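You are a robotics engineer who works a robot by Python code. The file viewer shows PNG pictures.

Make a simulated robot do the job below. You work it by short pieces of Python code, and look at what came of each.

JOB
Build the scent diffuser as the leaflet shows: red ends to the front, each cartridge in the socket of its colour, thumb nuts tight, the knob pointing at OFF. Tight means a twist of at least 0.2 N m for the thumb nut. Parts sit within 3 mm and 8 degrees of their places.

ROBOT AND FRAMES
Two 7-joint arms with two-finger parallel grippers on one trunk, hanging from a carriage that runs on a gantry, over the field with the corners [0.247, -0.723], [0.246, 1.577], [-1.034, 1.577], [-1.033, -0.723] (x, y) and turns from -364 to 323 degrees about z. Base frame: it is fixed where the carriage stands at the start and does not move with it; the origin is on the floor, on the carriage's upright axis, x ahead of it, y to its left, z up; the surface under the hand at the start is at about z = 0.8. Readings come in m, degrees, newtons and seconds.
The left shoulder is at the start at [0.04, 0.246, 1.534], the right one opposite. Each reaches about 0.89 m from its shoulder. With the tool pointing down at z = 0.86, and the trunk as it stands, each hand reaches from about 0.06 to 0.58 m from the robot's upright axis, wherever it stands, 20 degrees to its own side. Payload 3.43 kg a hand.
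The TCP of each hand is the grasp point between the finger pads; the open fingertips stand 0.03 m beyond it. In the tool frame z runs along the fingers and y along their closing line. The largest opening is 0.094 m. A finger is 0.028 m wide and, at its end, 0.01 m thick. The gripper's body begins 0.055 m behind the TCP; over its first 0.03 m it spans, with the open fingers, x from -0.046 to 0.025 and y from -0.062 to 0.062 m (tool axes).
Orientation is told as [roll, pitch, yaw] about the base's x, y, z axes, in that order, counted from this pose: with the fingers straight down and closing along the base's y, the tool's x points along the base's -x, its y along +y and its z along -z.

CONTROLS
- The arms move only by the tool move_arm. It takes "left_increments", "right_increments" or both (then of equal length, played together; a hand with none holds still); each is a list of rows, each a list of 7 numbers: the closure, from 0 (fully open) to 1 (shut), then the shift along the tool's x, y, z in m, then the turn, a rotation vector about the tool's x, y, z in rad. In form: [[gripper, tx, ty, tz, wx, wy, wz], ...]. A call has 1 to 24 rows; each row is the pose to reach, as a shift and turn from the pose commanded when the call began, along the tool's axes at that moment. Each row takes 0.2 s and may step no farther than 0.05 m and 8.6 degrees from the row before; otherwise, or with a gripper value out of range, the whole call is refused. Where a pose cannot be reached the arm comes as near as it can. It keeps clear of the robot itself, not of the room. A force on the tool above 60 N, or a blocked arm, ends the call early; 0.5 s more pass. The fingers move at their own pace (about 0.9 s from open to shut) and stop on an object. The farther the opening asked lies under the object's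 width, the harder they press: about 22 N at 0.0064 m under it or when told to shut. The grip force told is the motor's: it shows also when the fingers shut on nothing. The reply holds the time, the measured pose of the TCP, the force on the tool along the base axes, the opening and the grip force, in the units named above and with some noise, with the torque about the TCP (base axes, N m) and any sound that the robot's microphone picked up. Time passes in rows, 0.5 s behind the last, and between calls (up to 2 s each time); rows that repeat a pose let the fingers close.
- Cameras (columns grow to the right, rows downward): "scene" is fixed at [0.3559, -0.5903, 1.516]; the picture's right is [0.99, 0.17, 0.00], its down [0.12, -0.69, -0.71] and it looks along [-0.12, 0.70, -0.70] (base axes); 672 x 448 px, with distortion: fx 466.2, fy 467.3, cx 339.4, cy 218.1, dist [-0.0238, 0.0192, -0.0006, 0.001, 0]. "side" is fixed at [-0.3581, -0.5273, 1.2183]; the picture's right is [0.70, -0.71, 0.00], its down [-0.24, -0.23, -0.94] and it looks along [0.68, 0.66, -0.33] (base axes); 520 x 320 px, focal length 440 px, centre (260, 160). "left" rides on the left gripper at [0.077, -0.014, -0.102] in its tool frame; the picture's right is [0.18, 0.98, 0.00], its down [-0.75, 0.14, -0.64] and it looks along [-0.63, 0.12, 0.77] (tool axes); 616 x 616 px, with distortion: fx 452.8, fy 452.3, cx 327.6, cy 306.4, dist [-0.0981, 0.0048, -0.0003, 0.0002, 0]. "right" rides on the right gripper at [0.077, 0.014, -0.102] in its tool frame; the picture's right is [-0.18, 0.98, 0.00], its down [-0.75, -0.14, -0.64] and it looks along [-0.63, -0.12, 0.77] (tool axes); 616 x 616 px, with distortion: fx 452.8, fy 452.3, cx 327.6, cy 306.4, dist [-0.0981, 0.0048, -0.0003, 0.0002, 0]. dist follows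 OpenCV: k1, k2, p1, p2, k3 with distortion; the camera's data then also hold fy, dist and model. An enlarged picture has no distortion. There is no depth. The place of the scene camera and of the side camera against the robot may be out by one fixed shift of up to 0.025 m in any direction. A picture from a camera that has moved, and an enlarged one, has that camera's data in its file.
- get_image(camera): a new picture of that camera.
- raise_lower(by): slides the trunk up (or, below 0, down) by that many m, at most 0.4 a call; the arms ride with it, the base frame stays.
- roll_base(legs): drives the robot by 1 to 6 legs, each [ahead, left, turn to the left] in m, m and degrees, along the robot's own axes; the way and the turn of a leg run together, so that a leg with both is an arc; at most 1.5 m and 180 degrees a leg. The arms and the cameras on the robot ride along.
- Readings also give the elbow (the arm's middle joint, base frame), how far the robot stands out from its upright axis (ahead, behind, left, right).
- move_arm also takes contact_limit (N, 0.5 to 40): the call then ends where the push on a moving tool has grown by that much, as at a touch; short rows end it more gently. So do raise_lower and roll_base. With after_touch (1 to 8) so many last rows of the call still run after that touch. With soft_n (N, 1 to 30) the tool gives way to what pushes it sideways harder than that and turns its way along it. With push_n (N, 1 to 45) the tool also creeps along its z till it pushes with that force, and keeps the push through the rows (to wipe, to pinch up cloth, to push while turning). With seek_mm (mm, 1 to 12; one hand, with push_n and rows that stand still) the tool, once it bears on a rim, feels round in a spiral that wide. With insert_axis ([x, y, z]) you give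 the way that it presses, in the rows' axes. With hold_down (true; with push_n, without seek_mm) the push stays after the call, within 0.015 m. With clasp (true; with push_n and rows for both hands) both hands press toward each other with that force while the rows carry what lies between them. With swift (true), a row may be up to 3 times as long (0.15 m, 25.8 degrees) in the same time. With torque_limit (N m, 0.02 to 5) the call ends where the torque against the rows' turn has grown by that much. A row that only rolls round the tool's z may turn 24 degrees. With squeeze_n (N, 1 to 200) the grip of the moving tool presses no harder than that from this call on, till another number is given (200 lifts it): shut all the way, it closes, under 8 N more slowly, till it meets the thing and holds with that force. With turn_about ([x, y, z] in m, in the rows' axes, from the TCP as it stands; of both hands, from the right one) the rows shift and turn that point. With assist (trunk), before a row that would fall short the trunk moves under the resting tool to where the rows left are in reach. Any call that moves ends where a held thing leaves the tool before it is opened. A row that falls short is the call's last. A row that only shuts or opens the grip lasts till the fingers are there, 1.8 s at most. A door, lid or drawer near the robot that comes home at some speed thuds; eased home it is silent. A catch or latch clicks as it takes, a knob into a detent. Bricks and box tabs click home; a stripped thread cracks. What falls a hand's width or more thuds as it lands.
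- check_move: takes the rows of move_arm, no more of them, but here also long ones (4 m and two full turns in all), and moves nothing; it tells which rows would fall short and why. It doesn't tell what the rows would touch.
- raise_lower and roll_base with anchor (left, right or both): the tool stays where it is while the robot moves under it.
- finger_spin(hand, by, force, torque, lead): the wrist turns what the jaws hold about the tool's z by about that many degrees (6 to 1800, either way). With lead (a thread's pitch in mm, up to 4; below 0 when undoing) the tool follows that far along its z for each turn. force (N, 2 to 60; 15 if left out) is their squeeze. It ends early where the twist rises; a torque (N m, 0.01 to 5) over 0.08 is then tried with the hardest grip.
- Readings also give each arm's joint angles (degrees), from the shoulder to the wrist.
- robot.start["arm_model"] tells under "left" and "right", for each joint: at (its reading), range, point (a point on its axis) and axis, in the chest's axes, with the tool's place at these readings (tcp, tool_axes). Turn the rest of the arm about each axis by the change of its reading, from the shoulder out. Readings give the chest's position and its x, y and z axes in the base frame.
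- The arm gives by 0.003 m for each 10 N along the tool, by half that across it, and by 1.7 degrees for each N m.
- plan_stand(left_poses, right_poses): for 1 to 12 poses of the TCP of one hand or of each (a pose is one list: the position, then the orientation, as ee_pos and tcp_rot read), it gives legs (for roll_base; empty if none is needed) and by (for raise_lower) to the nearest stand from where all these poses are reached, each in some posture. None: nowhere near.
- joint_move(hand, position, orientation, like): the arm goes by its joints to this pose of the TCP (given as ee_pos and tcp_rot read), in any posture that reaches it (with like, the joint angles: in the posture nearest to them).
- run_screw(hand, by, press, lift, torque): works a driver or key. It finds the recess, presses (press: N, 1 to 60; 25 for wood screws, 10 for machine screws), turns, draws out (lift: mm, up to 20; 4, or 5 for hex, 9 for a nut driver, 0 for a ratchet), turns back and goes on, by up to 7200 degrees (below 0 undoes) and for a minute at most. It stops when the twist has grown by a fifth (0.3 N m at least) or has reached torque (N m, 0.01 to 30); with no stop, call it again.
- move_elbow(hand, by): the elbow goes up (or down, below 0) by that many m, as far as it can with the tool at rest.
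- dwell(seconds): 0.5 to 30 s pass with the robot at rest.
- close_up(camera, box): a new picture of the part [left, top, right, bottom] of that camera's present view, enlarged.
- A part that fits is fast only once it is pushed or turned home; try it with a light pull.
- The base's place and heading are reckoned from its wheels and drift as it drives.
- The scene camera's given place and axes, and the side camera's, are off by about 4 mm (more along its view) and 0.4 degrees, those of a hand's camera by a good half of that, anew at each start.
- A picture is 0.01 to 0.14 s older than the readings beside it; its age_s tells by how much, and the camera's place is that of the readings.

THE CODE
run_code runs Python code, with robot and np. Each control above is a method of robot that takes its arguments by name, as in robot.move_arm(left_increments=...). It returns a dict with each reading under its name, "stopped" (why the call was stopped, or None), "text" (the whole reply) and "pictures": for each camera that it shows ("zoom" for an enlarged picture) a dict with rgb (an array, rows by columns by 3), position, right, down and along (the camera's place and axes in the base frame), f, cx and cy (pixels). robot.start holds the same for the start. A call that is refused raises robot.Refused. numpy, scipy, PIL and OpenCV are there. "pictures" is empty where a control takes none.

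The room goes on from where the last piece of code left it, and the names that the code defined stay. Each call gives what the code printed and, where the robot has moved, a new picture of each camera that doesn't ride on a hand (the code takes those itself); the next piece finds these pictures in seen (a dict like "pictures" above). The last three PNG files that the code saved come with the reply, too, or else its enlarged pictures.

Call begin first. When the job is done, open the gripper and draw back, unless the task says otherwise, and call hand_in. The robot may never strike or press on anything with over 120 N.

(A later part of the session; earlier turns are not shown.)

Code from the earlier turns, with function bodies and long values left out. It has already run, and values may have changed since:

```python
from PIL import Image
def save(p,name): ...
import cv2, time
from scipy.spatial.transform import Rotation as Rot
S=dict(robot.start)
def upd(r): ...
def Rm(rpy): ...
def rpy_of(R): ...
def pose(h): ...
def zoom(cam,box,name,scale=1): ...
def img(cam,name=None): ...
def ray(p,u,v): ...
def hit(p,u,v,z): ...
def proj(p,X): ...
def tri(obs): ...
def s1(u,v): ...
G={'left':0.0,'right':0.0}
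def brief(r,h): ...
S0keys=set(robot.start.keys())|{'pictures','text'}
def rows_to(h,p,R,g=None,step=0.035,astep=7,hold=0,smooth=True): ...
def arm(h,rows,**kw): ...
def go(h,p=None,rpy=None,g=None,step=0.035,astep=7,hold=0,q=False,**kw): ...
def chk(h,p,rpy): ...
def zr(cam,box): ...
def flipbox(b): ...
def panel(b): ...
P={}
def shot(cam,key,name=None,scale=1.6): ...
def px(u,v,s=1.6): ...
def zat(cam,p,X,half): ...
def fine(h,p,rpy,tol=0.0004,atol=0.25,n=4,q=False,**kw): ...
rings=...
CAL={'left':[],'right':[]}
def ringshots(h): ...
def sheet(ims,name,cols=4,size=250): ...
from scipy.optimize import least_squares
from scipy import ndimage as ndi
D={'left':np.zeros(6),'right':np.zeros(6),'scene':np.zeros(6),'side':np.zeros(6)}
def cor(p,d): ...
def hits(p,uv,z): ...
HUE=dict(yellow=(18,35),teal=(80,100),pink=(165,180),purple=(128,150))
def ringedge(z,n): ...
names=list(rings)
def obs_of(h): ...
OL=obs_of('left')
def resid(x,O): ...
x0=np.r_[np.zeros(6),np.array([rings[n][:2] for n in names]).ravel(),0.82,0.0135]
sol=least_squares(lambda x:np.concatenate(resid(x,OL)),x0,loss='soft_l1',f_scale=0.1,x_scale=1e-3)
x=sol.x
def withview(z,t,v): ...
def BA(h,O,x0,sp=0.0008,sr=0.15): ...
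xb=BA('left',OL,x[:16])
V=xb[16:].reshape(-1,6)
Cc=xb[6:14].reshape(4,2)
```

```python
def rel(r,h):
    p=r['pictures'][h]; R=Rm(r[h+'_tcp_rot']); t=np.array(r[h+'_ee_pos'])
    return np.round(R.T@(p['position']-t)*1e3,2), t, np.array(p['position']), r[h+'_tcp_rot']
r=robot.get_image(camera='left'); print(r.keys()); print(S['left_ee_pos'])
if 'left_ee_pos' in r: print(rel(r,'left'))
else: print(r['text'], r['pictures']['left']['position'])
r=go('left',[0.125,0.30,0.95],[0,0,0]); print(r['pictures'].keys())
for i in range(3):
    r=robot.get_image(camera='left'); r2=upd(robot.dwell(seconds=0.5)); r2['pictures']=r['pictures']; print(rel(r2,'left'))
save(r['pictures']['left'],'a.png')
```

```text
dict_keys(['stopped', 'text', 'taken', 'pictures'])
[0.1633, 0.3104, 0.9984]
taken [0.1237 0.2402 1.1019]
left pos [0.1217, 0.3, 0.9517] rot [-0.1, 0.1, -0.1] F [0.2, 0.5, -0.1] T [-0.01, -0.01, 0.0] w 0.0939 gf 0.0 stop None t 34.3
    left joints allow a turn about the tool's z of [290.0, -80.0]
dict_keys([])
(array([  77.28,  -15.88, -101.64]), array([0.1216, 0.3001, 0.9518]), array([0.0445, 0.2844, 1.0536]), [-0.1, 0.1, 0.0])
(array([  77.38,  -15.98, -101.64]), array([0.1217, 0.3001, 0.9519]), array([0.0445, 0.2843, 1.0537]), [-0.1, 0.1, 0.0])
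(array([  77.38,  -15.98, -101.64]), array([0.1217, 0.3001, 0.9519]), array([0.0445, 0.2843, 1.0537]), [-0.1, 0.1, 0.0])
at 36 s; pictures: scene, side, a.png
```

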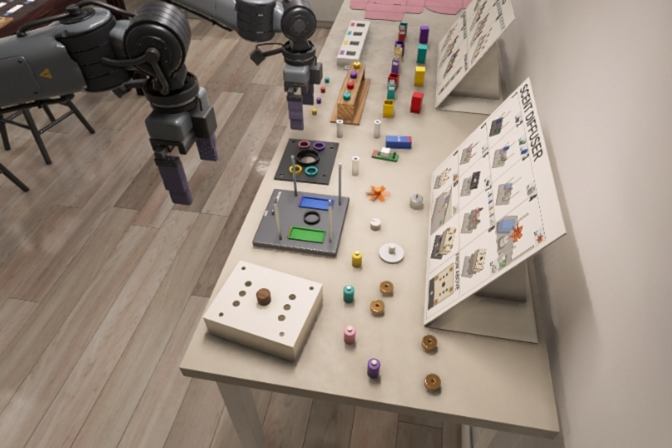

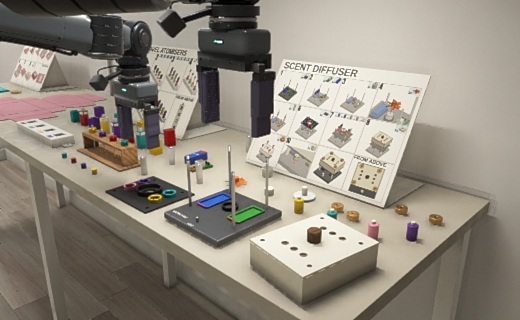

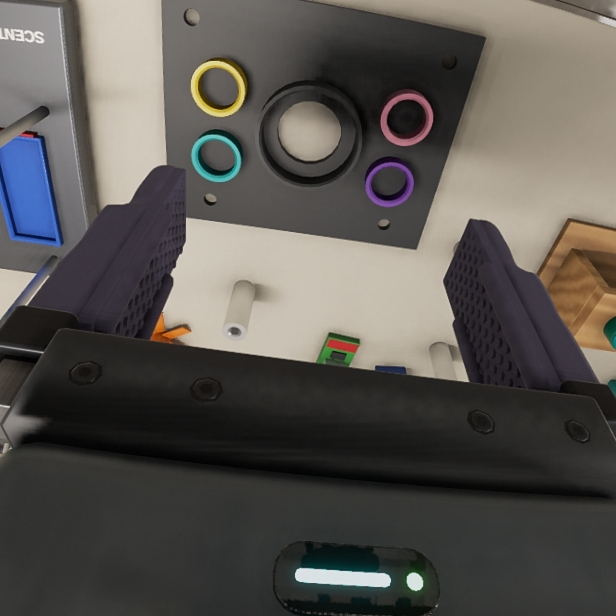

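```python
D['left']=xb[:6].copy(); RC=xb[6:14].reshape(4,2).copy(); RZ,RR=xb[14],xb[15]
for n,c in zip(names,RC): rings[n]=np.r_[c,RZ]
def pnp_rings(h):
    p=img(h); O=[]
    for k,n in enumerate(names):
        z=zat(h,p,rings[n],55)
        if z is None: continue
        e=ringedge(z,n)
        if e is not None: O.append((k,cor(z,D[h]),e))
    pc=cor(p,D[h]); t=pc['position']+np.array([pc['right'],pc['down'],pc['along']]).T@CAM2TCP[h]
    def f(v):
        out=[]
        for k,z,e in O:
            X=hits(withview(z,t,v),e,RZ); r=(np.linalg.norm(X[:,:2]-RC[k],axis=1)-RR)*1000/0.15
            out.append(np.sign(r)*np.sqrt(np.log1p(r*r)))
        return np.concatenate(out+[v[:3]/0.002,np.degrees(v[3:])/0.05])
    v=least_squares(f,np.zeros(6),x_scale=1e-3).x
    return t,v,len(O)
# nominal camera-to-TCP vector in camera axes
def nominal(h):
    s=1 if h=='left' else -1
    return np.array([0.077,-0.014*s,-0.102])
Ms=[c['tcp'][1].T@np.array([c['full']['right'],c['full']['down'],c['full']['along']]).T for c in CAL['left']]
MC={'left':Rot.from_matrix(Ms).mean().as_matrix()}
CAM2TCP={'left':-MC['left'].T@nominal('left')}
log=[]; cum=np.zeros(3)
t0,v0,n0=pnp_rings('left'); e0=np.array(S['left_ee_pos']); Ra=pose('left')[1]
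for d in [(0.001,0,0),(0.001,0,0),(-0.002,0,0),(0,0.005,0),(0,-0.005,0),(0,0,0.02),(0,0,0.02),(0,0,-0.04),(0.02,0,0),(-0.02,0,0)]:
    arm('left',[[0,*d,0,0,0]]); cum+=Ra@np.array(d)
    t,v,n=pnp_rings('left')
    print(n,'cmd',np.round(cum*1e3,1),'| ee-cmd',np.round((np.array(S['left_ee_pos'])-e0-cum)*1e3,1),'| cam-cmd',np.round((t-t0-cum)*1e3,1),'| true-cmd',np.round((t+v[:3]-t0-v0[:3]-cum)*1e3,2),np.round(np.degrees(v[3:]),2))
save(img('left'),'a.png')
```

```text
4 cmd [-1. -0.  0.] | ee-cmd [-0.1  0.2 -0.1] | cam-cmd [-0.3  0.8  1.4] | true-cmd [-0.43  0.7  -0.15] [-0.03  0.02  0.02]
4 cmd [-2. -0.  0.] | ee-cmd [ 0.1 -0.2 -0. ] | cam-cmd [-0.3 -0.2  0.7] | true-cmd [ 0.77 -0.36 -0.14] [-0.03 -0.01  0.06]
4 cmd [0. 0. 0.] | ee-cmd [-0.2  0.1  0.9] | cam-cmd [-0.5  1.1 -1. ] | true-cmd [ 0.3   0.11 -0.2 ] [ 0.03 -0.01 -0.08]
4 cmd [-0.  5. -0.] | ee-cmd [ 0.6 -1.7 -0.6] | cam-cmd [-0.4 -0.6  0.4] | true-cmd [ 0.65 -0.49 -0.17] [-0.02  0.    0.03]
4 cmd [0. 0. 0.] | ee-cmd [ 0.1 -0.8 -0.5] | cam-cmd [ 0.2 -0.4 -0.1] | true-cmd [ 0.34 -0.52 -0.29] [-0.06 -0.    0.07]
4 cmd [ -0.  -0. -20.] | ee-cmd [-0.5  0.2  0.3] | cam-cmd [-1.2  1.1  0.8] | true-cmd [-0.45 -0.32 -0.71] [-0.01 -0.02 -0.01]
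4 cmd [ -0.1  -0.1 -40. ] | ee-cmd [-0.8 -1.3  0.2] | cam-cmd [-0.6 -1.2  1. ] | true-cmd [-1.85 -0.97  0.52] [ 0.01  0.03 -0.02]
4 cmd [0. 0. 0.] | ee-cmd [-2.6 -1.9 -2.4] | cam-cmd [-2.2 -2.3 -2.4] | true-cmd [-2.26 -2.01 -2.2 ] [-0.02 -0.    0.04]
4 cmd [-20.  -0.   0.] | ee-cmd [-3.1 -2.4 -1.4] | cam-cmd [-3.  -2.7 -0.6] | true-cmd [-2.4  -2.06 -1.15] [-0.   -0.01  0.  ]
4 cmd [0. 0. 0.] | ee-cmd [-1.7 -2.  -3.4] | cam-cmd [-1.1 -2.2 -2.1] | true-cmd [-0.66 -2.3  -2.47] [-0.02 -0.03  0.  ]
at 42 s; pictures: scene, side, a.png
```

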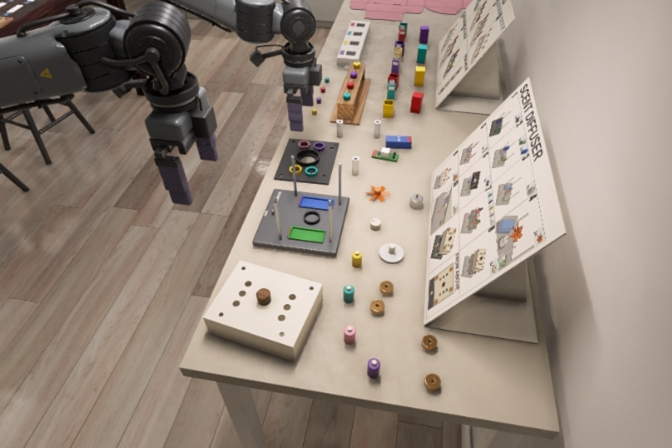

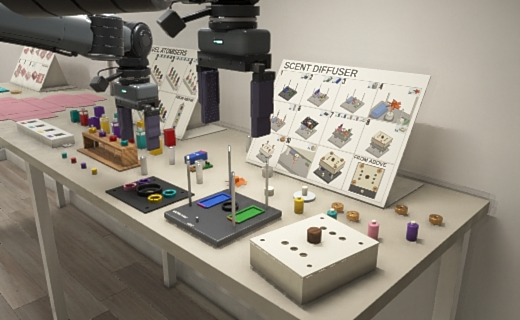

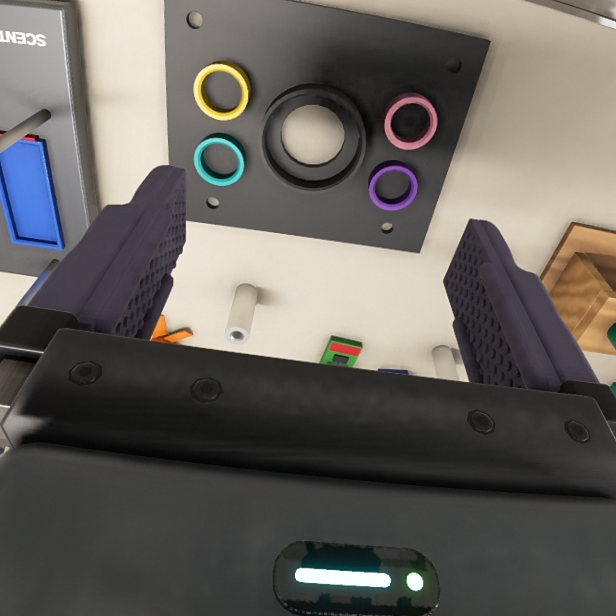

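```python
def view(h,X=None,half=None):
    """corrected picture; with X and half (m) an enlarged one round that point"""
    p=img(h)
    if X is None: return cor(p,D[h])
    X=np.array(X,float); dist=(X-p['position'])@p['along']
    hp=int(np.clip(half*p['f']/dist*1.15,20,300)); u,v=proj(p,X)[0]; Hh,W=p['rgb'].shape[:2]
    hp=min(hp,Hh//2)
    l=int(np.clip(u-hp,0,W-2*hp)); t=int(np.clip(v-hp,0,Hh-2*hp))
    return cor(zr(h,[l,t,l+2*hp,t+2*hp]),D[h])
def ortho(p,C,half,N=800,grid=0.01,marks=(),circles=(),polys=(),raw=False):
    """top-down picture of plane z=C[2]; +x up, +y left"""
    C=np.array(C,float); s=2*half/N; a=(np.arange(N)-(N-1)/2)*s
    X=np.stack([np.broadcast_to(C[0]-a[:,None],(N,N)),np.broadcast_to(C[1]-a[None,:],(N,N)),np.full((N,N),C[2])],-1).reshape(-1,3)
    uv=proj(p,X).reshape(N,N,2).astype('float32')
    im=cv2.remap(np.ascontiguousarray(p['rgb']),uv[...,0],uv[...,1],cv2.INTER_CUBIC)
    if raw: return im
    tp=lambda x,y:(int(round((C[1]-y)/s+(N-1)/2)),int(round((C[0]-x)/s+(N-1)/2)))
    if grid:
        xs=np.arange(np.ceil((C[0]-half)/grid),np.floor((C[0]+half)/grid)+1)*grid; ys=np.arange(np.ceil((C[1]-half)/grid),np.floor((C[1]+half)/grid)+1)*grid
        for x_ in xs:
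            cv2.putText(im,'%d'%round(x_*1e3),(2,tp(x_,0)[1]+4),0,0.42,(255,0,0),1,cv2.LINE_AA)
            for y_ in ys: cv2.drawMarker(im,tp(x_,y_),(255,0,255),cv2.MARKER_CROSS,5,1)
        for y_ in ys: cv2.putText(im,'%d'%round(y_*1e3),(tp(0,y_)[0]-12,12),0,0.42,(255,0,0),1,cv2.LINE_AA)
    for m in marks: cv2.drawMarker(im,tp(m[0],m[1]),(0,255,0),cv2.MARKER_TILTED_CROSS,12,1)
    for c in circles: cv2.circle(im,tp(c[0],c[1]),int(round(c[2]/s)),(0,255,0),1,cv2.LINE_AA)
    for pl in polys: cv2.polylines(im,[np.array([tp(q[0],q[1]) for q in pl],'int32')],True,(255,255,0),1,cv2.LINE_AA)
    return im
def sv(im,name): Image.fromarray(np.ascontiguousarray(im)).save(name)
go('left',[0.13,0.30,1.02],[0,0,0],q=True)
go('left',[0.15,0.095,1.02],[0,0,0])
p=view('left'); P['b1']=p; sv(cv2.resize(p['rgb'],None,fx=1.6,fy=1.6),'a.png')
z=view('left',[0.17,0.085,0.815],0.09); P['b1z']=z
sv(ortho(z,[0.165,0.085,0.816],0.10,N=1000),'b.png')
```

```text
left pos [0.1558, 0.0942, 1.0214] rot [0.3, 0.0, 0.2] F [0.1, 0.9, 0.5] T [-0.02, 0.02, -0.02] w 0.0939 gf 0.0 stop None t 45.0
    left joints allow a turn about the tool's z of [250.0, -180.0]
at 45 s; pictures: scene, side, a.png, b.png
```

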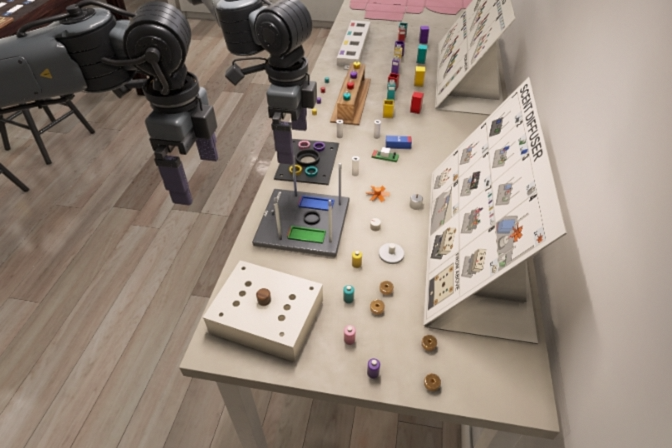

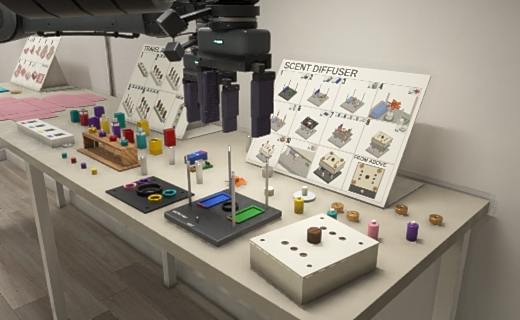

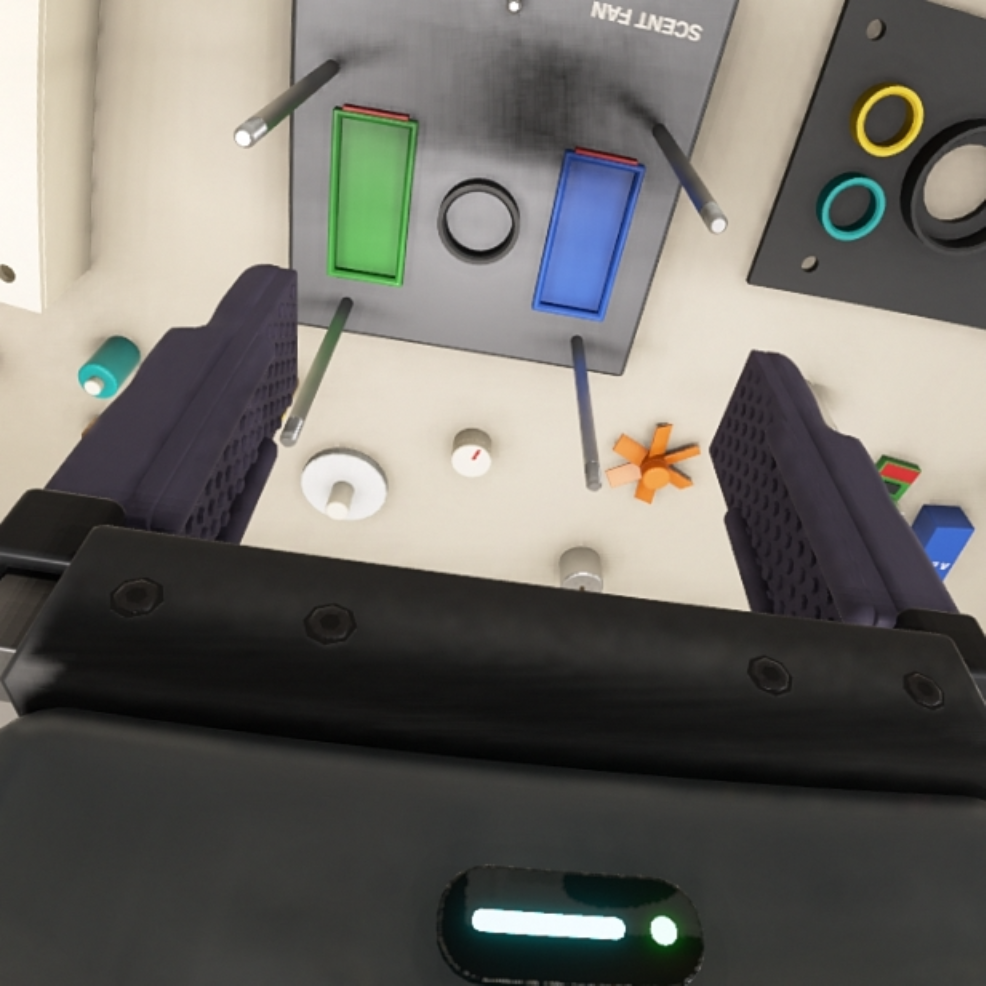

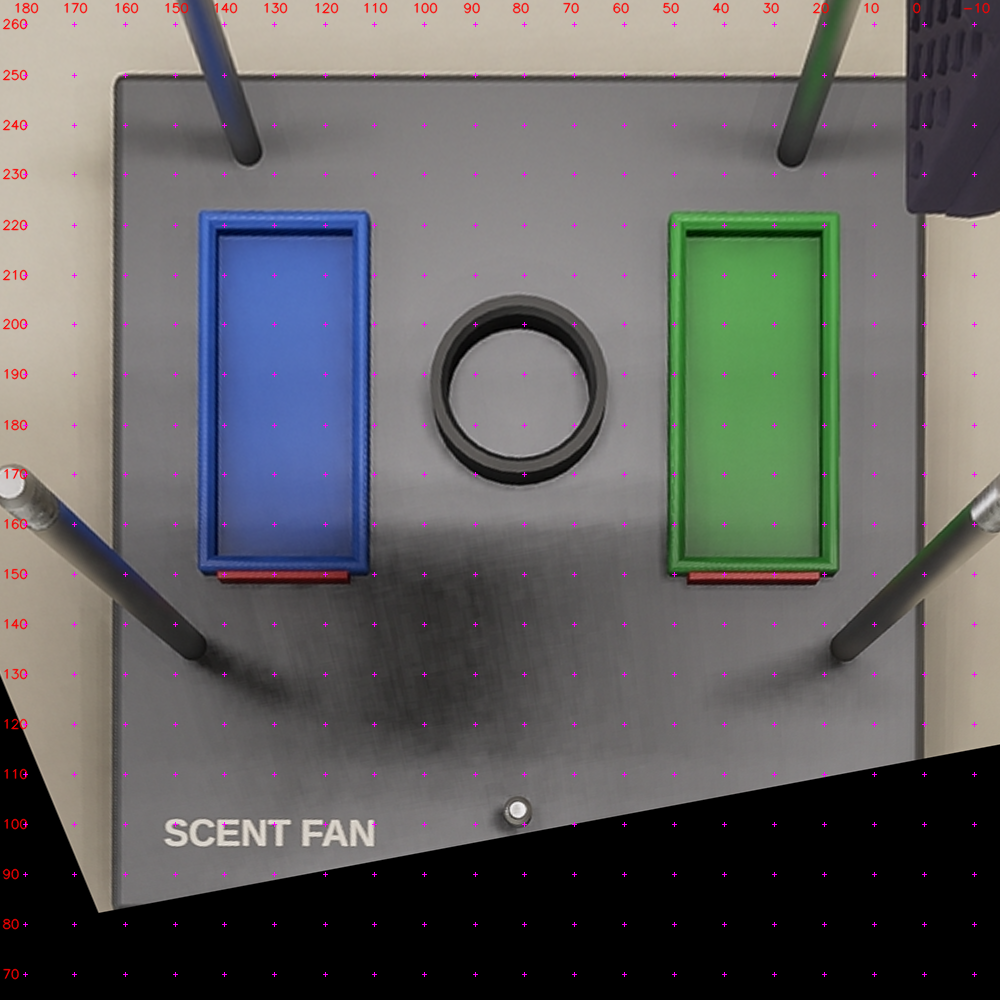

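```python
go('left',[0.18,0.10,1.02],[0,0,-90],q=True)
P['b2']=view('left'); P['b2z']=view('left',[0.18,0.081,0.815],0.09)
go('left',[0.19,0.09,1.02],[0,0,-179])
P['b3']=view('left'); P['b3z']=view('left',[0.17,0.081,0.815],0.09)
sv(ortho(P['b2z'],[0.165,0.085,0.816],0.10,N=1000),'a.png')
sv(ortho(P['b3z'],[0.165,0.085,0.816],0.10,N=1000),'b.png')
sv(cv2.resize(P['b3']['rgb'],None,fx=1.6,fy=1.6),'c.png')
print([P[k]['position'] for k in('b1','b2','b3')])
```

```text
left pos [0.1898, 0.0894, 1.0208] rot [0.2, 0.0, -179.3] F [0.7, 0.2, -0.4] T [0.01, 0.0, 0.01] w 0.0939 gf 0.0 stop None t 51.1
    left joints allow a turn about the tool's z of [60.0, -360.0]
[array([0.07688337, 0.07973668, 1.12538437]), array([0.1637488 , 0.18123367, 1.12276052]), array([0.26713563, 0.10307651, 1.12257794])]
at 51 s; pictures: scene, side, a.png, b.png, c.png
```

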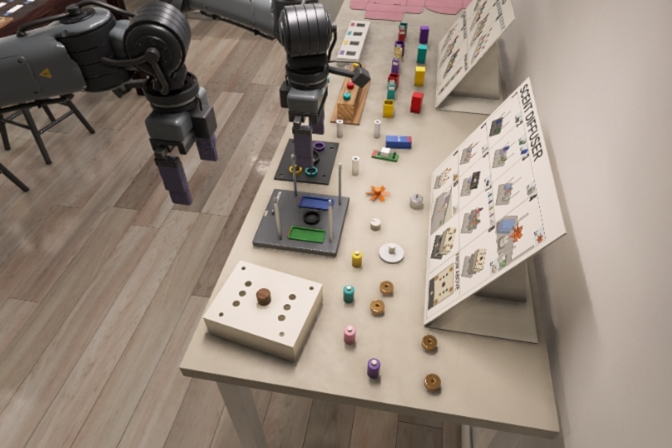

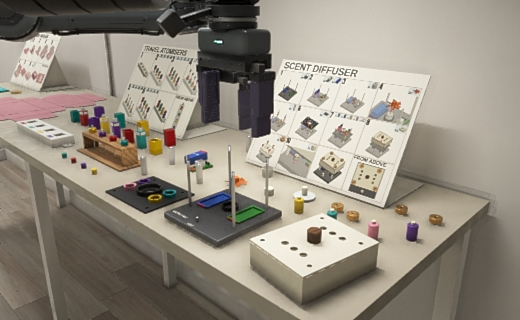

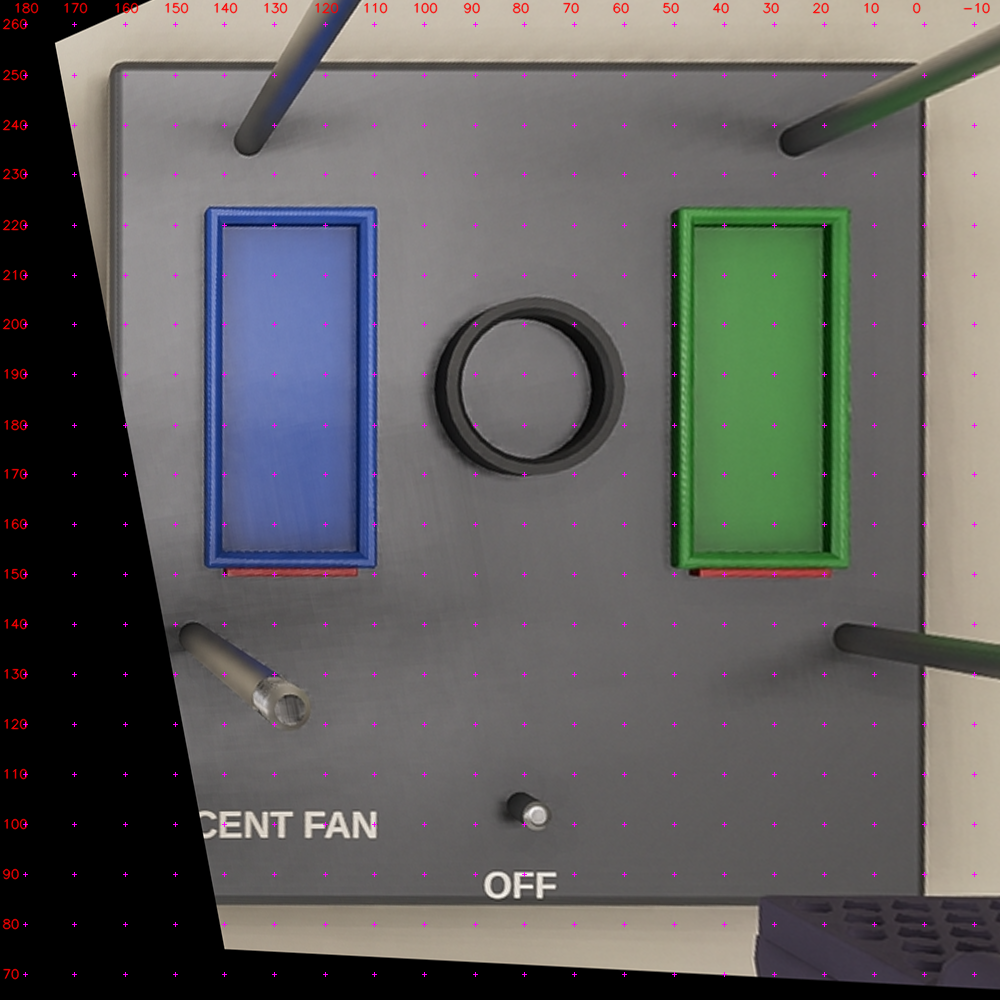

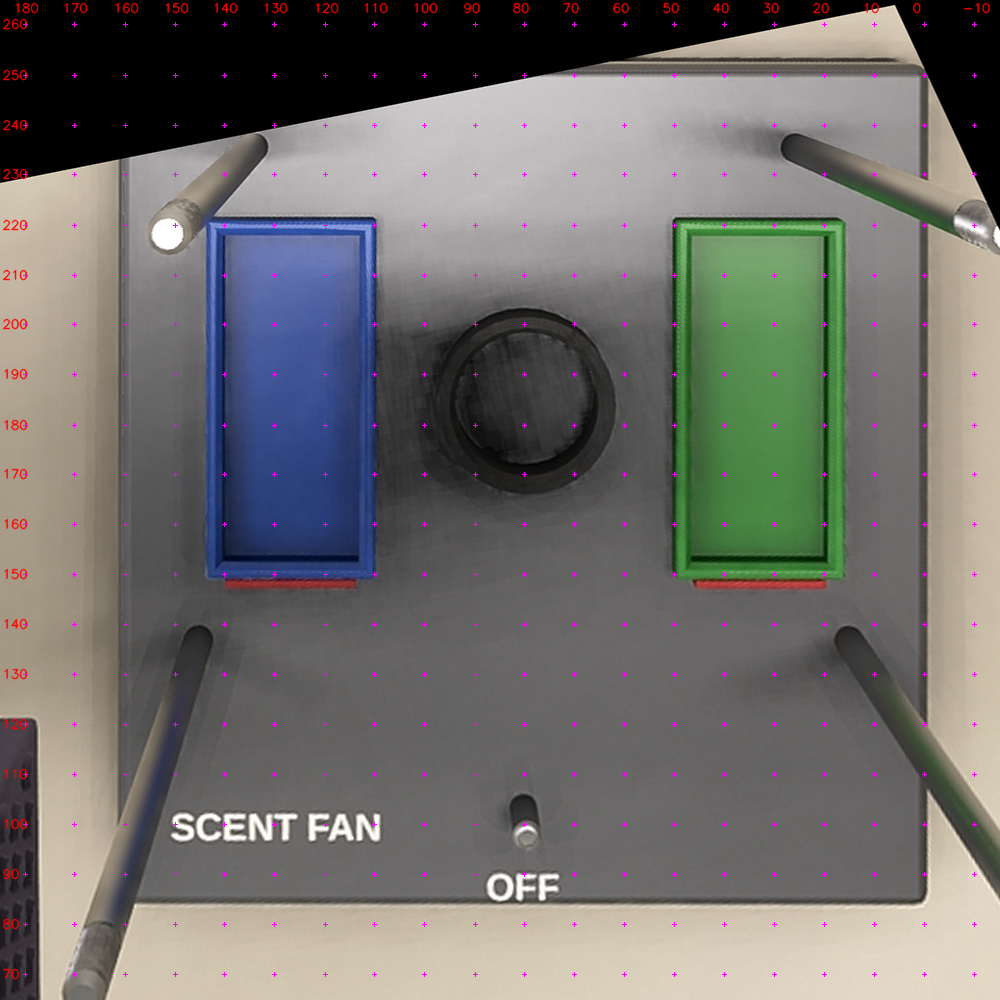

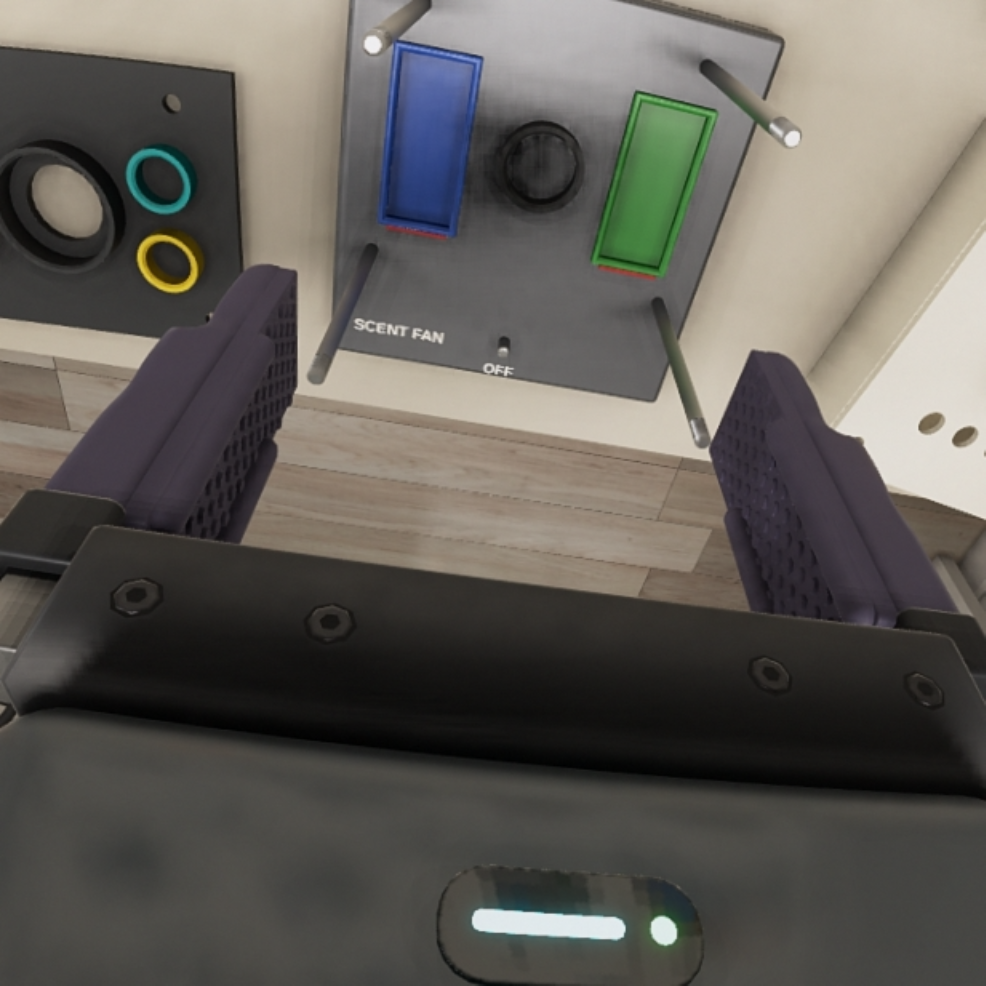

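```python
BC=np.array([0.1862,0.0807]); ZB=0.816
go('left',[0.31,0.37,1.0],[0,0,-179],q=True)
go('left',[0.31,0.37,0.95],[0,0,-179])
P['p1']=view('left'); P['p1z']=view('left',[0.32,0.37,0.81],0.06)
go('left',[0.31,0.37,0.95],[0,0,-90],q=True)
P['p2']=view('left'); P['p2z']=view('left',[0.32,0.37,0.81],0.06)
go('left',[0.31,0.37,0.95],[0,0,0])
P['p3']=view('left'); P['p3z']=view('left',[0.32,0.37,0.81],0.06)
sv(np.hstack([ortho(P[k],[0.32,0.37,0.804],0.06,N=600) for k in('p1z','p2z','p3z')]),'a.png')
sv(np.hstack([P[k]['rgb'] for k in('p1z','p2z','p3z')]),'b.png')
sv(np.hstack([P[k]['rgb'] for k in('p1','p2','p3')]),'c.png')
print([P[k]['position'] for k in('p1','p2','p3')])
```

```text
left pos [0.3145, 0.3712, 0.9505] rot [-0.1, 0.4, -178.7] F [-0.4, 0.2, -0.2] T [0.01, -0.02, -0.01] w 0.0939 gf 0.1 stop None t 54.7
    left joints allow a turn about the tool's z of [140.0, -230.0]
left pos [0.3097, 0.3721, 0.9506] rot [-0.3, -0.1, 0.2] F [-0.3, 0.0, -0.3] T [-0.05, 0.04, -0.04] w 0.0939 gf 0.1 stop None t 61.2
    left joints allow a turn about the tool's z of [280.0, -50.0]
[array([0.39153865, 0.38338816, 1.05448395]), array([0.29565502, 0.44500911, 1.0523769 ]), array([0.23107246, 0.35864511, 1.05546865])]
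at 61 s; pictures: scene, side, a.png, b.png, c.png
```

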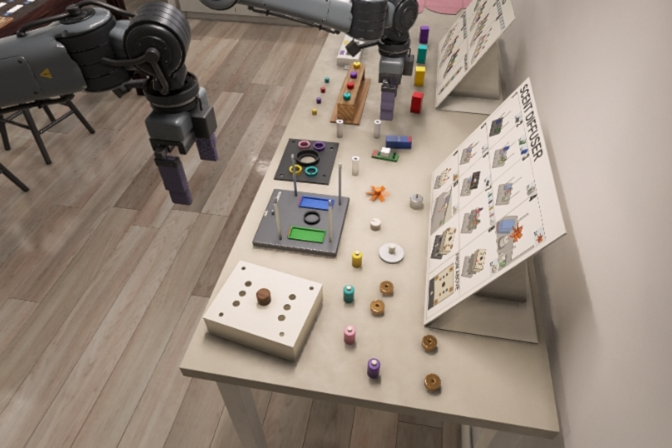

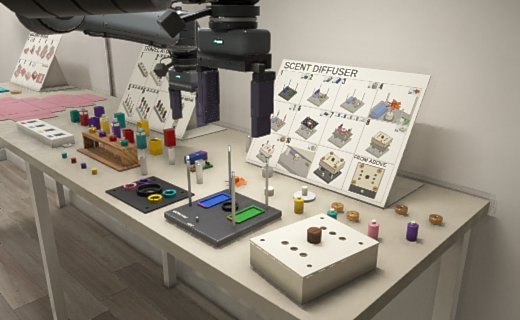

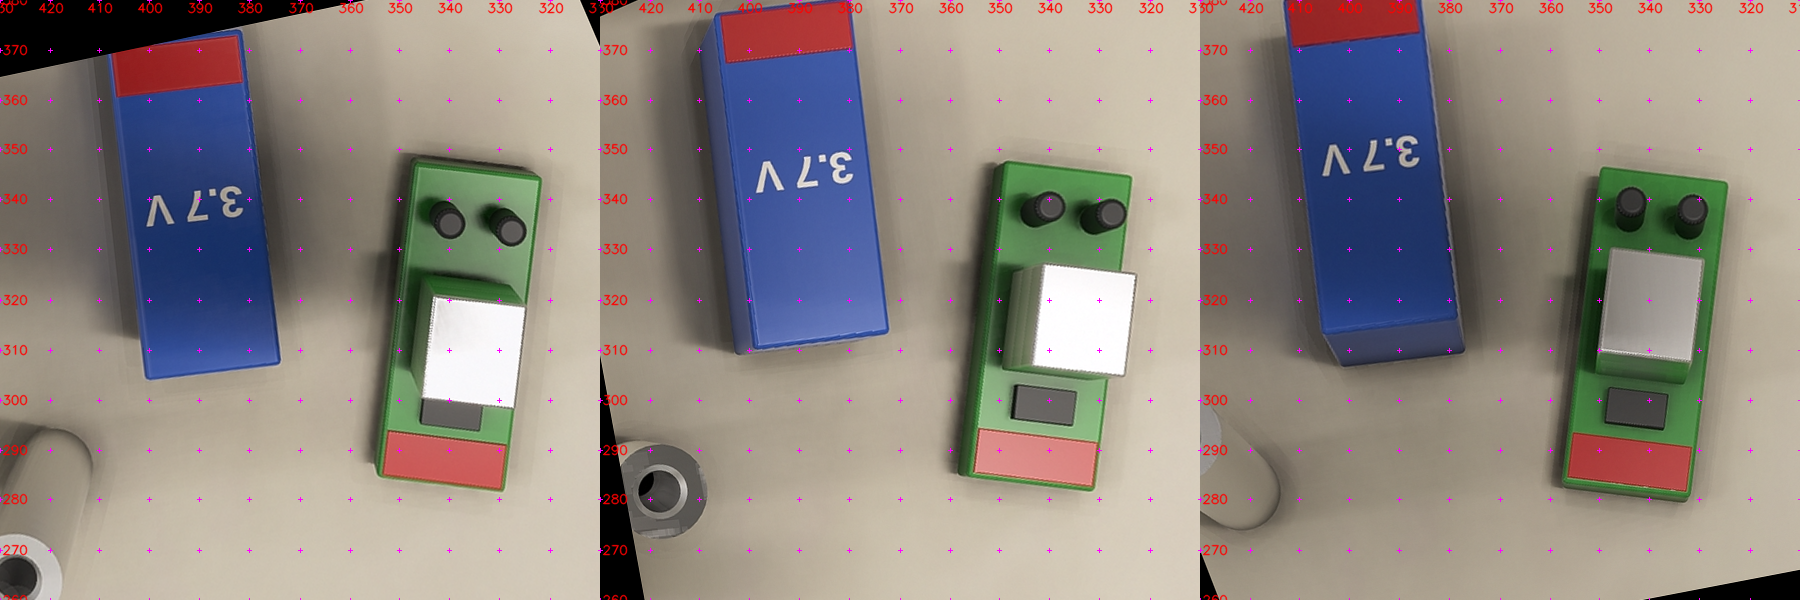

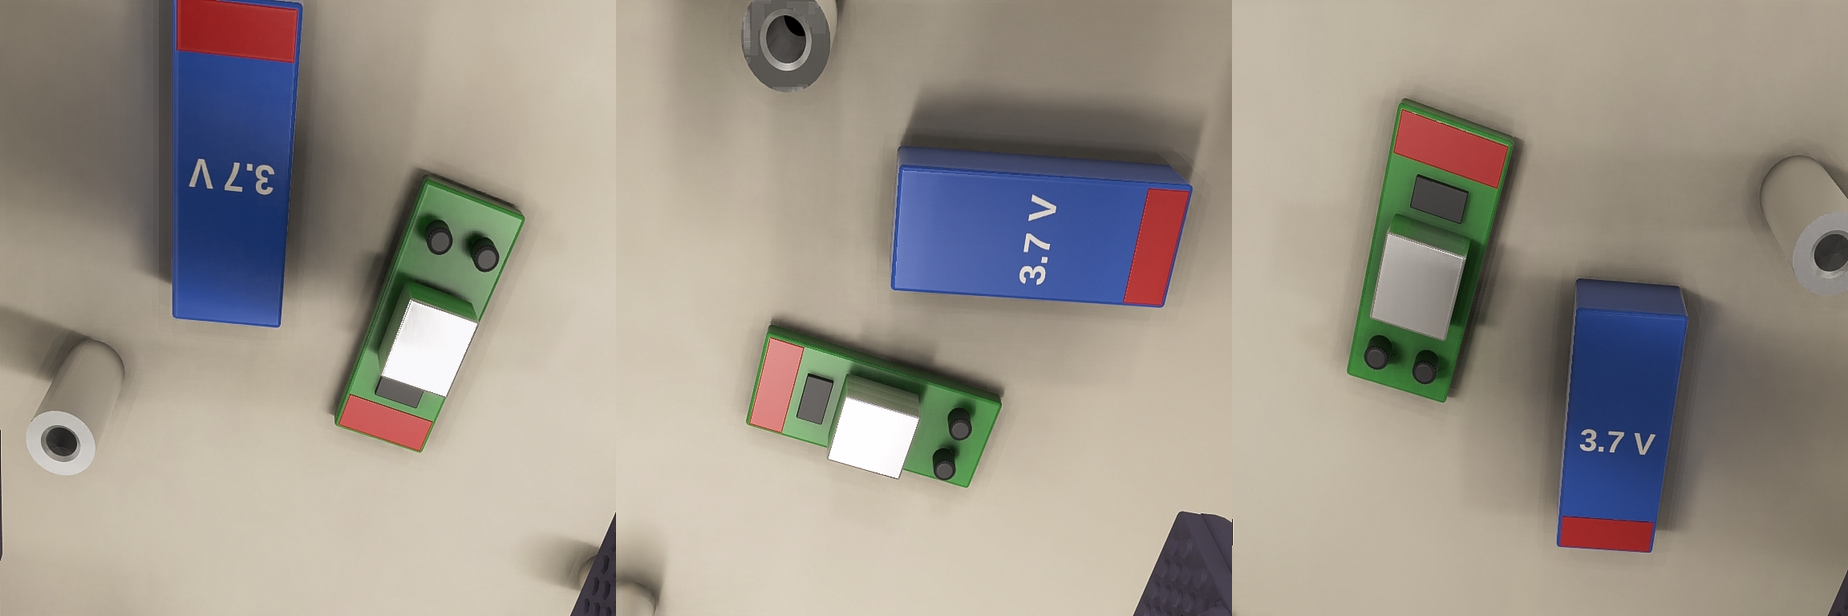

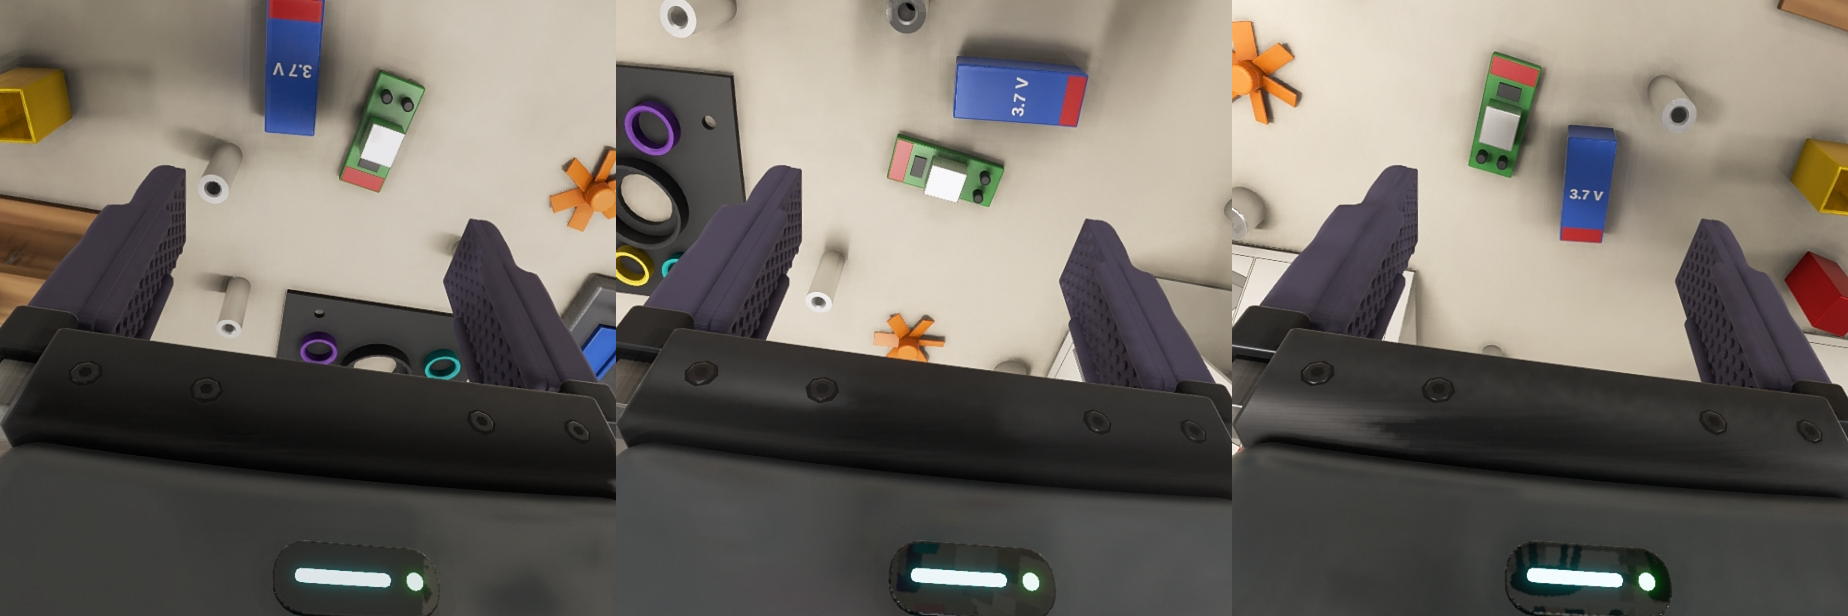

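```python
def gw(w): return float(np.clip(1-w/0.094,0,1))
def Rz(a): return Rot.from_euler('z',a,degrees=True).as_matrix()
def rect(l,w,z,cx=0,cy=0,n=14,sides='FBLR',m=0.12):
    t=np.linspace(-0.5+m,0.5-m,n); o=np.ones(n); out=[]
    if 'B' in sides: out.append(np.c_[cx+l/2*o,cy+w*t,z*o,0*o,o,0*o])
    if 'F' in sides: out.append(np.c_[cx-l/2*o,cy-w*t,z*o,0*o,-o,0*o])
    if 'L' in sides: out.append(np.c_[cx-l*t,cy+w/2*o,z*o,-o,0*o,0*o])
    if 'R' in sides: out.append(np.c_[cx+l*t,cy-w/2*o,z*o,o,0*o,0*o])
    return np.vstack(out)
def circ(r,z,cx=0,cy=0,n=48,a0=0,a1=360):
    a=np.radians(np.linspace(a0,a1,n,endpoint=(a1-a0)<360)); o=np.ones(n)
    return np.c_[cx+r*np.cos(a),cy+r*np.sin(a),z*o,-np.sin(a),np.cos(a),0*o]
def place(Mo,x):
    R=Rz(x[3]); return Mo[:,:3]@R.T+x[:3], Mo[:,3:6]@R.T
def efit(p,Mo,x0,free=(0,1,3),search=(0.002,0.001,0.0005),sig=1.2,pol=0,zprior=None):
    """fit edge model Mo at pose x=(x,y,z,yaw) to picture p"""
    x=np.array(x0,float); im=np.stack([ndi.gaussian_filter(p['rgb'][...,c].astype(float),sig) for c in range(3)],-1); free=list(free)
    Hh,W=im.shape[:2]
    for s in search:
        X,T=place(Mo,x); uv=proj(p,X); t=proj(p,X+T*1e-4)-uv; t/=np.linalg.norm(t,axis=1)[:,None]; nn=np.c_[t[:,1],-t[:,0]]
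        sc=p['f']/np.mean((X-p['position'])@p['along']); sp=max(2,s*sc); ts=np.arange(-sp-1,sp+1.01,0.25)
        pts=uv[:,None,:]+ts[None,:,None]*nn[:,None,:]
        v=np.stack([ndi.map_coordinates(im[...,c],[pts[...,1],pts[...,0]],order=1,mode='nearest') for c in range(3)],-1)
        gr=np.gradient(v,axis=1)
        g=np.linalg.norm(gr,axis=2) if pol==0 else np.maximum(pol*gr.sum(2)/1.73,0)
        g=g*(1-0.3*(ts/sp)**2)[None]
        i=g.argmax(1); st=g.max(1); E=pts[np.arange(len(i)),i]
        ok=(st>0.25*np.median(st))&(i>1)&(i<len(ts)-2)&(uv[:,0]>3)&(uv[:,1]>3)&(uv[:,0]<W-4)&(uv[:,1]<Hh-4)
        def f(y):
            xx=x.copy(); xx[free]=y; r=((proj(p,place(Mo,xx)[0])-E)*nn).sum(1)[ok]/sc*1e3
            return r
        so=least_squares(f,x[free],loss='cauchy',f_scale=max(0.1,s*150),x_scale=np.array([1e-3,1e-3,1e-3,1])[free]); x[free]=so.x
    return x,dict(med=round(float(np.median(abs(so.fun))),3),inl=round(float(np.sum(abs(so.fun)<0.2)/len(Mo)),2))
def over(p,*items,scale=1):
    im=cv2.resize(np.ascontiguousarray(p['rgb']),None,fx=scale,fy=scale,interpolation=cv2.INTER_CUBIC)
    cols=[(255,0,255),(0,255,0),(255,255,0),(0,255,255)]
    for j,(Mo,x) in enumerate(items):
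        for u,v in proj(p,place(Mo,np.array(x,float))[0]):
            if abs(u)<5000 and abs(v)<5000: cv2.circle(im,(int(round((u+.5)*scale-.5)),int(round((v+.5)*scale-.5))),1,cols[j%4],-1)
    return im
def camM(p): return np.array([p['right'],p['down'],p['along']]).T
def tool_from(p,h):
    """tool pose from a corrected picture"""
    M=camM(p)@Rot.from_rotvec(D[h][3:]).as_matrix().T; c=p['position']-M@D[h][:3]
    R=M@MC[h].T; return c-R@nominal(h),R
def setg(h,g,**kw):
    r=arm(h,[[g,0,0,0,0,0,0]],**kw); return r
def rel_move(h,d=(0,0,0),w=(0,0,0),g=None,step=0.02,hold=0,q=False,**kw):
    """shift d and turn w (deg) in base axes"""
    R=pose(h)[1]; d=R.T@np.array(d,float); w=R.T@np.radians(w); g=G[h] if g is None else g
    n=max(1,int(np.ceil(max(np.linalg.norm(d)/step,np.degrees(np.linalg.norm(w))/7))))
    r=arm(h,[[g,*(d*k/n),*(w*k/n)] for k in range(1,n+1)]+[[g,*d,*w]]*hold,**kw)
    if not q or r['stopped']: brief(r,h)
    return r
S0keys|={'left_mean force','right_mean force',"left joints allow a turn about the tool's z of","right joints allow a turn about the tool's z of"}
Mblock=rect(0.020,0.018,0)
for k in('p1z','p2z','p3z'): print(efit(P[k],Mblock,[0.3145,0.3395,0.818,-6.7],free=(0,1,3)))
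yaw=-6.7; tgt=np.array([0.3145,0.3395,0.87])+Rz(yaw)@[-0.006,0,0]
go('left',tgt,[0,0,yaw],g=gw(0.036),q=True); fine('left',tgt,[0,0,yaw],tol=0.001,n=2)
p=view('left',[0.3145,0.3395,0.82],0.04); x,i=efit(p,Mblock,[0.3145,0.3395,0.818,-6.7]); print(x,i,tool_from(p,'left')[0])
sv(np.hstack([over(p,(Mblock,x)),img('left')['rgb']]),'a.png')
```

```text
(array([ 0.31446487,  0.33769159,  0.818     , -5.8642183 ]), {'med': 0.136, 'inl': 0.54})
(array([ 0.31443234,  0.3391794 ,  0.818     , -6.69977673]), {'med': 0.241, 'inl': 0.5})
(array([ 0.3141162 ,  0.34087748,  0.818     , -7.36832809]), {'med': 0.074, 'inl': 1.0})
left pos [0.3076, 0.343, 0.8705] rot [0.1, -0.3, -6.8] F [-0.6, 0.7, -1.3] T [0.0, 0.01, 0.03] w 0.0361 gf 0.0 stop None t 64.3
[ 0.3162282   0.339825    0.818      -6.63751177] {'med': 0.146, 'inl': 0.77} [0.30908034 0.34145778 0.87129329]
at 64 s; pictures: scene, side, a.png
```

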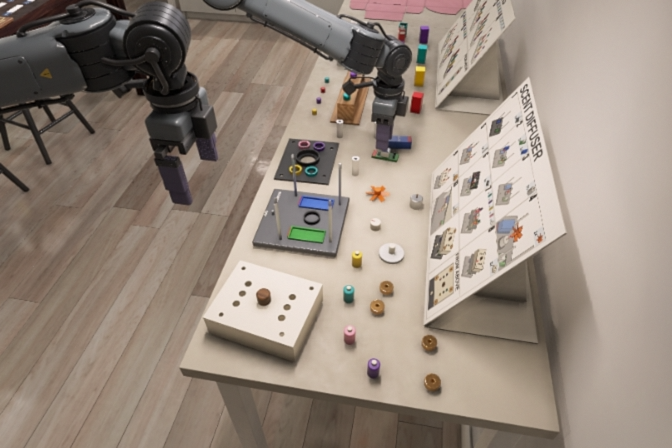

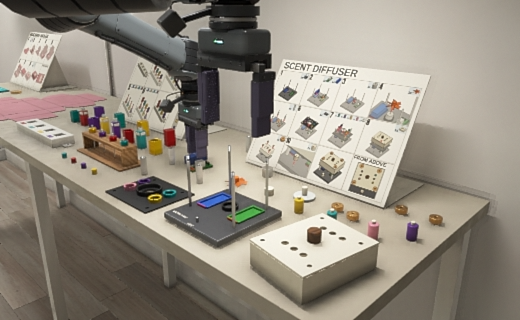

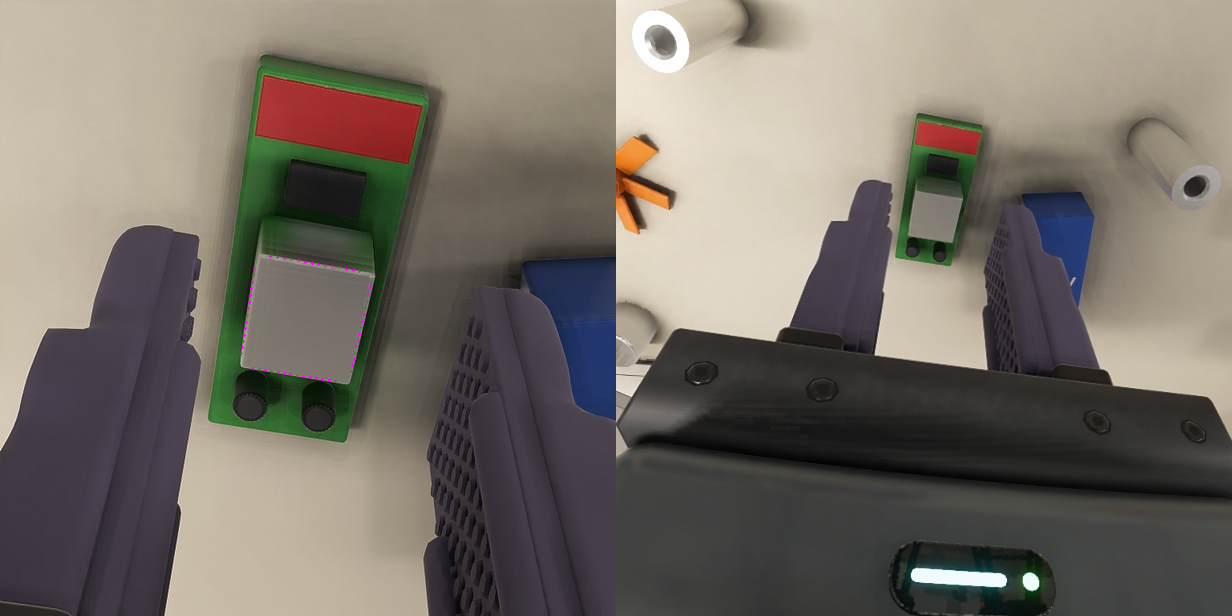

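```python
rel_move('left',[0.001,-0.001,-0.025],step=0.0125)
r=rel_move('left',[0,0,-0.022],step=0.002,contact_limit=3)
p=view('left'); print(tool_from(p,'left')[0])
rel_move('left',[0,0,0.007])
p=view('left',[0.3145,0.3395,0.81],0.04); x,i=efit(p,Mblock,[0.3145,0.3395,0.818,-6.7]); print(x,i,tool_from(p,'left')[0])
sv(np.hstack([over(p,(Mblock,x)),img('left')['rgb']]),'a.png')
zoom('side',[170,130,230,180],'b.png',1.5);
```

```text
left pos [0.307, 0.3394, 0.8458] rot [0.2, -0.3, -6.7] F [0.3, -0.3, 0.2] T [0.0, 0.02, 0.0] w 0.0361 gf 0.1 stop None t 65.3
left pos [0.3102, 0.3415, 0.8295] rot [0.1, -0.2, -6.7] F [0.6, 1.2, 0.6] T [-0.03, 0.05, -0.01] w 0.0361 gf 0.0 stop stopped in row 9 (left hand): the force on the tool changed by as much as was asked; the commanded pose now lies on the row's line, as far along as the tool got t 67.6
    stopped in row 9 (left hand) the force on the tool changed by as much as was asked; the commanded pose now lies on the row's line, as far along as the tool got
[0.3096563  0.34077093 0.82902649]
left pos [0.3097, 0.3398, 0.8364] rot [0.1, -0.3, -6.8] F [-0.4, 0.6, 0.7] T [0.01, -0.03, 0.05] w 0.0361 gf 0.1 stop None t 68.3
[ 0.31496877  0.34115065  0.818      -6.96293416] {'med': 0.078, 'inl': 0.93} [0.30993579 0.3393296  0.8371728 ]
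at 68 s; pictures: scene, side, a.png, b.png
```

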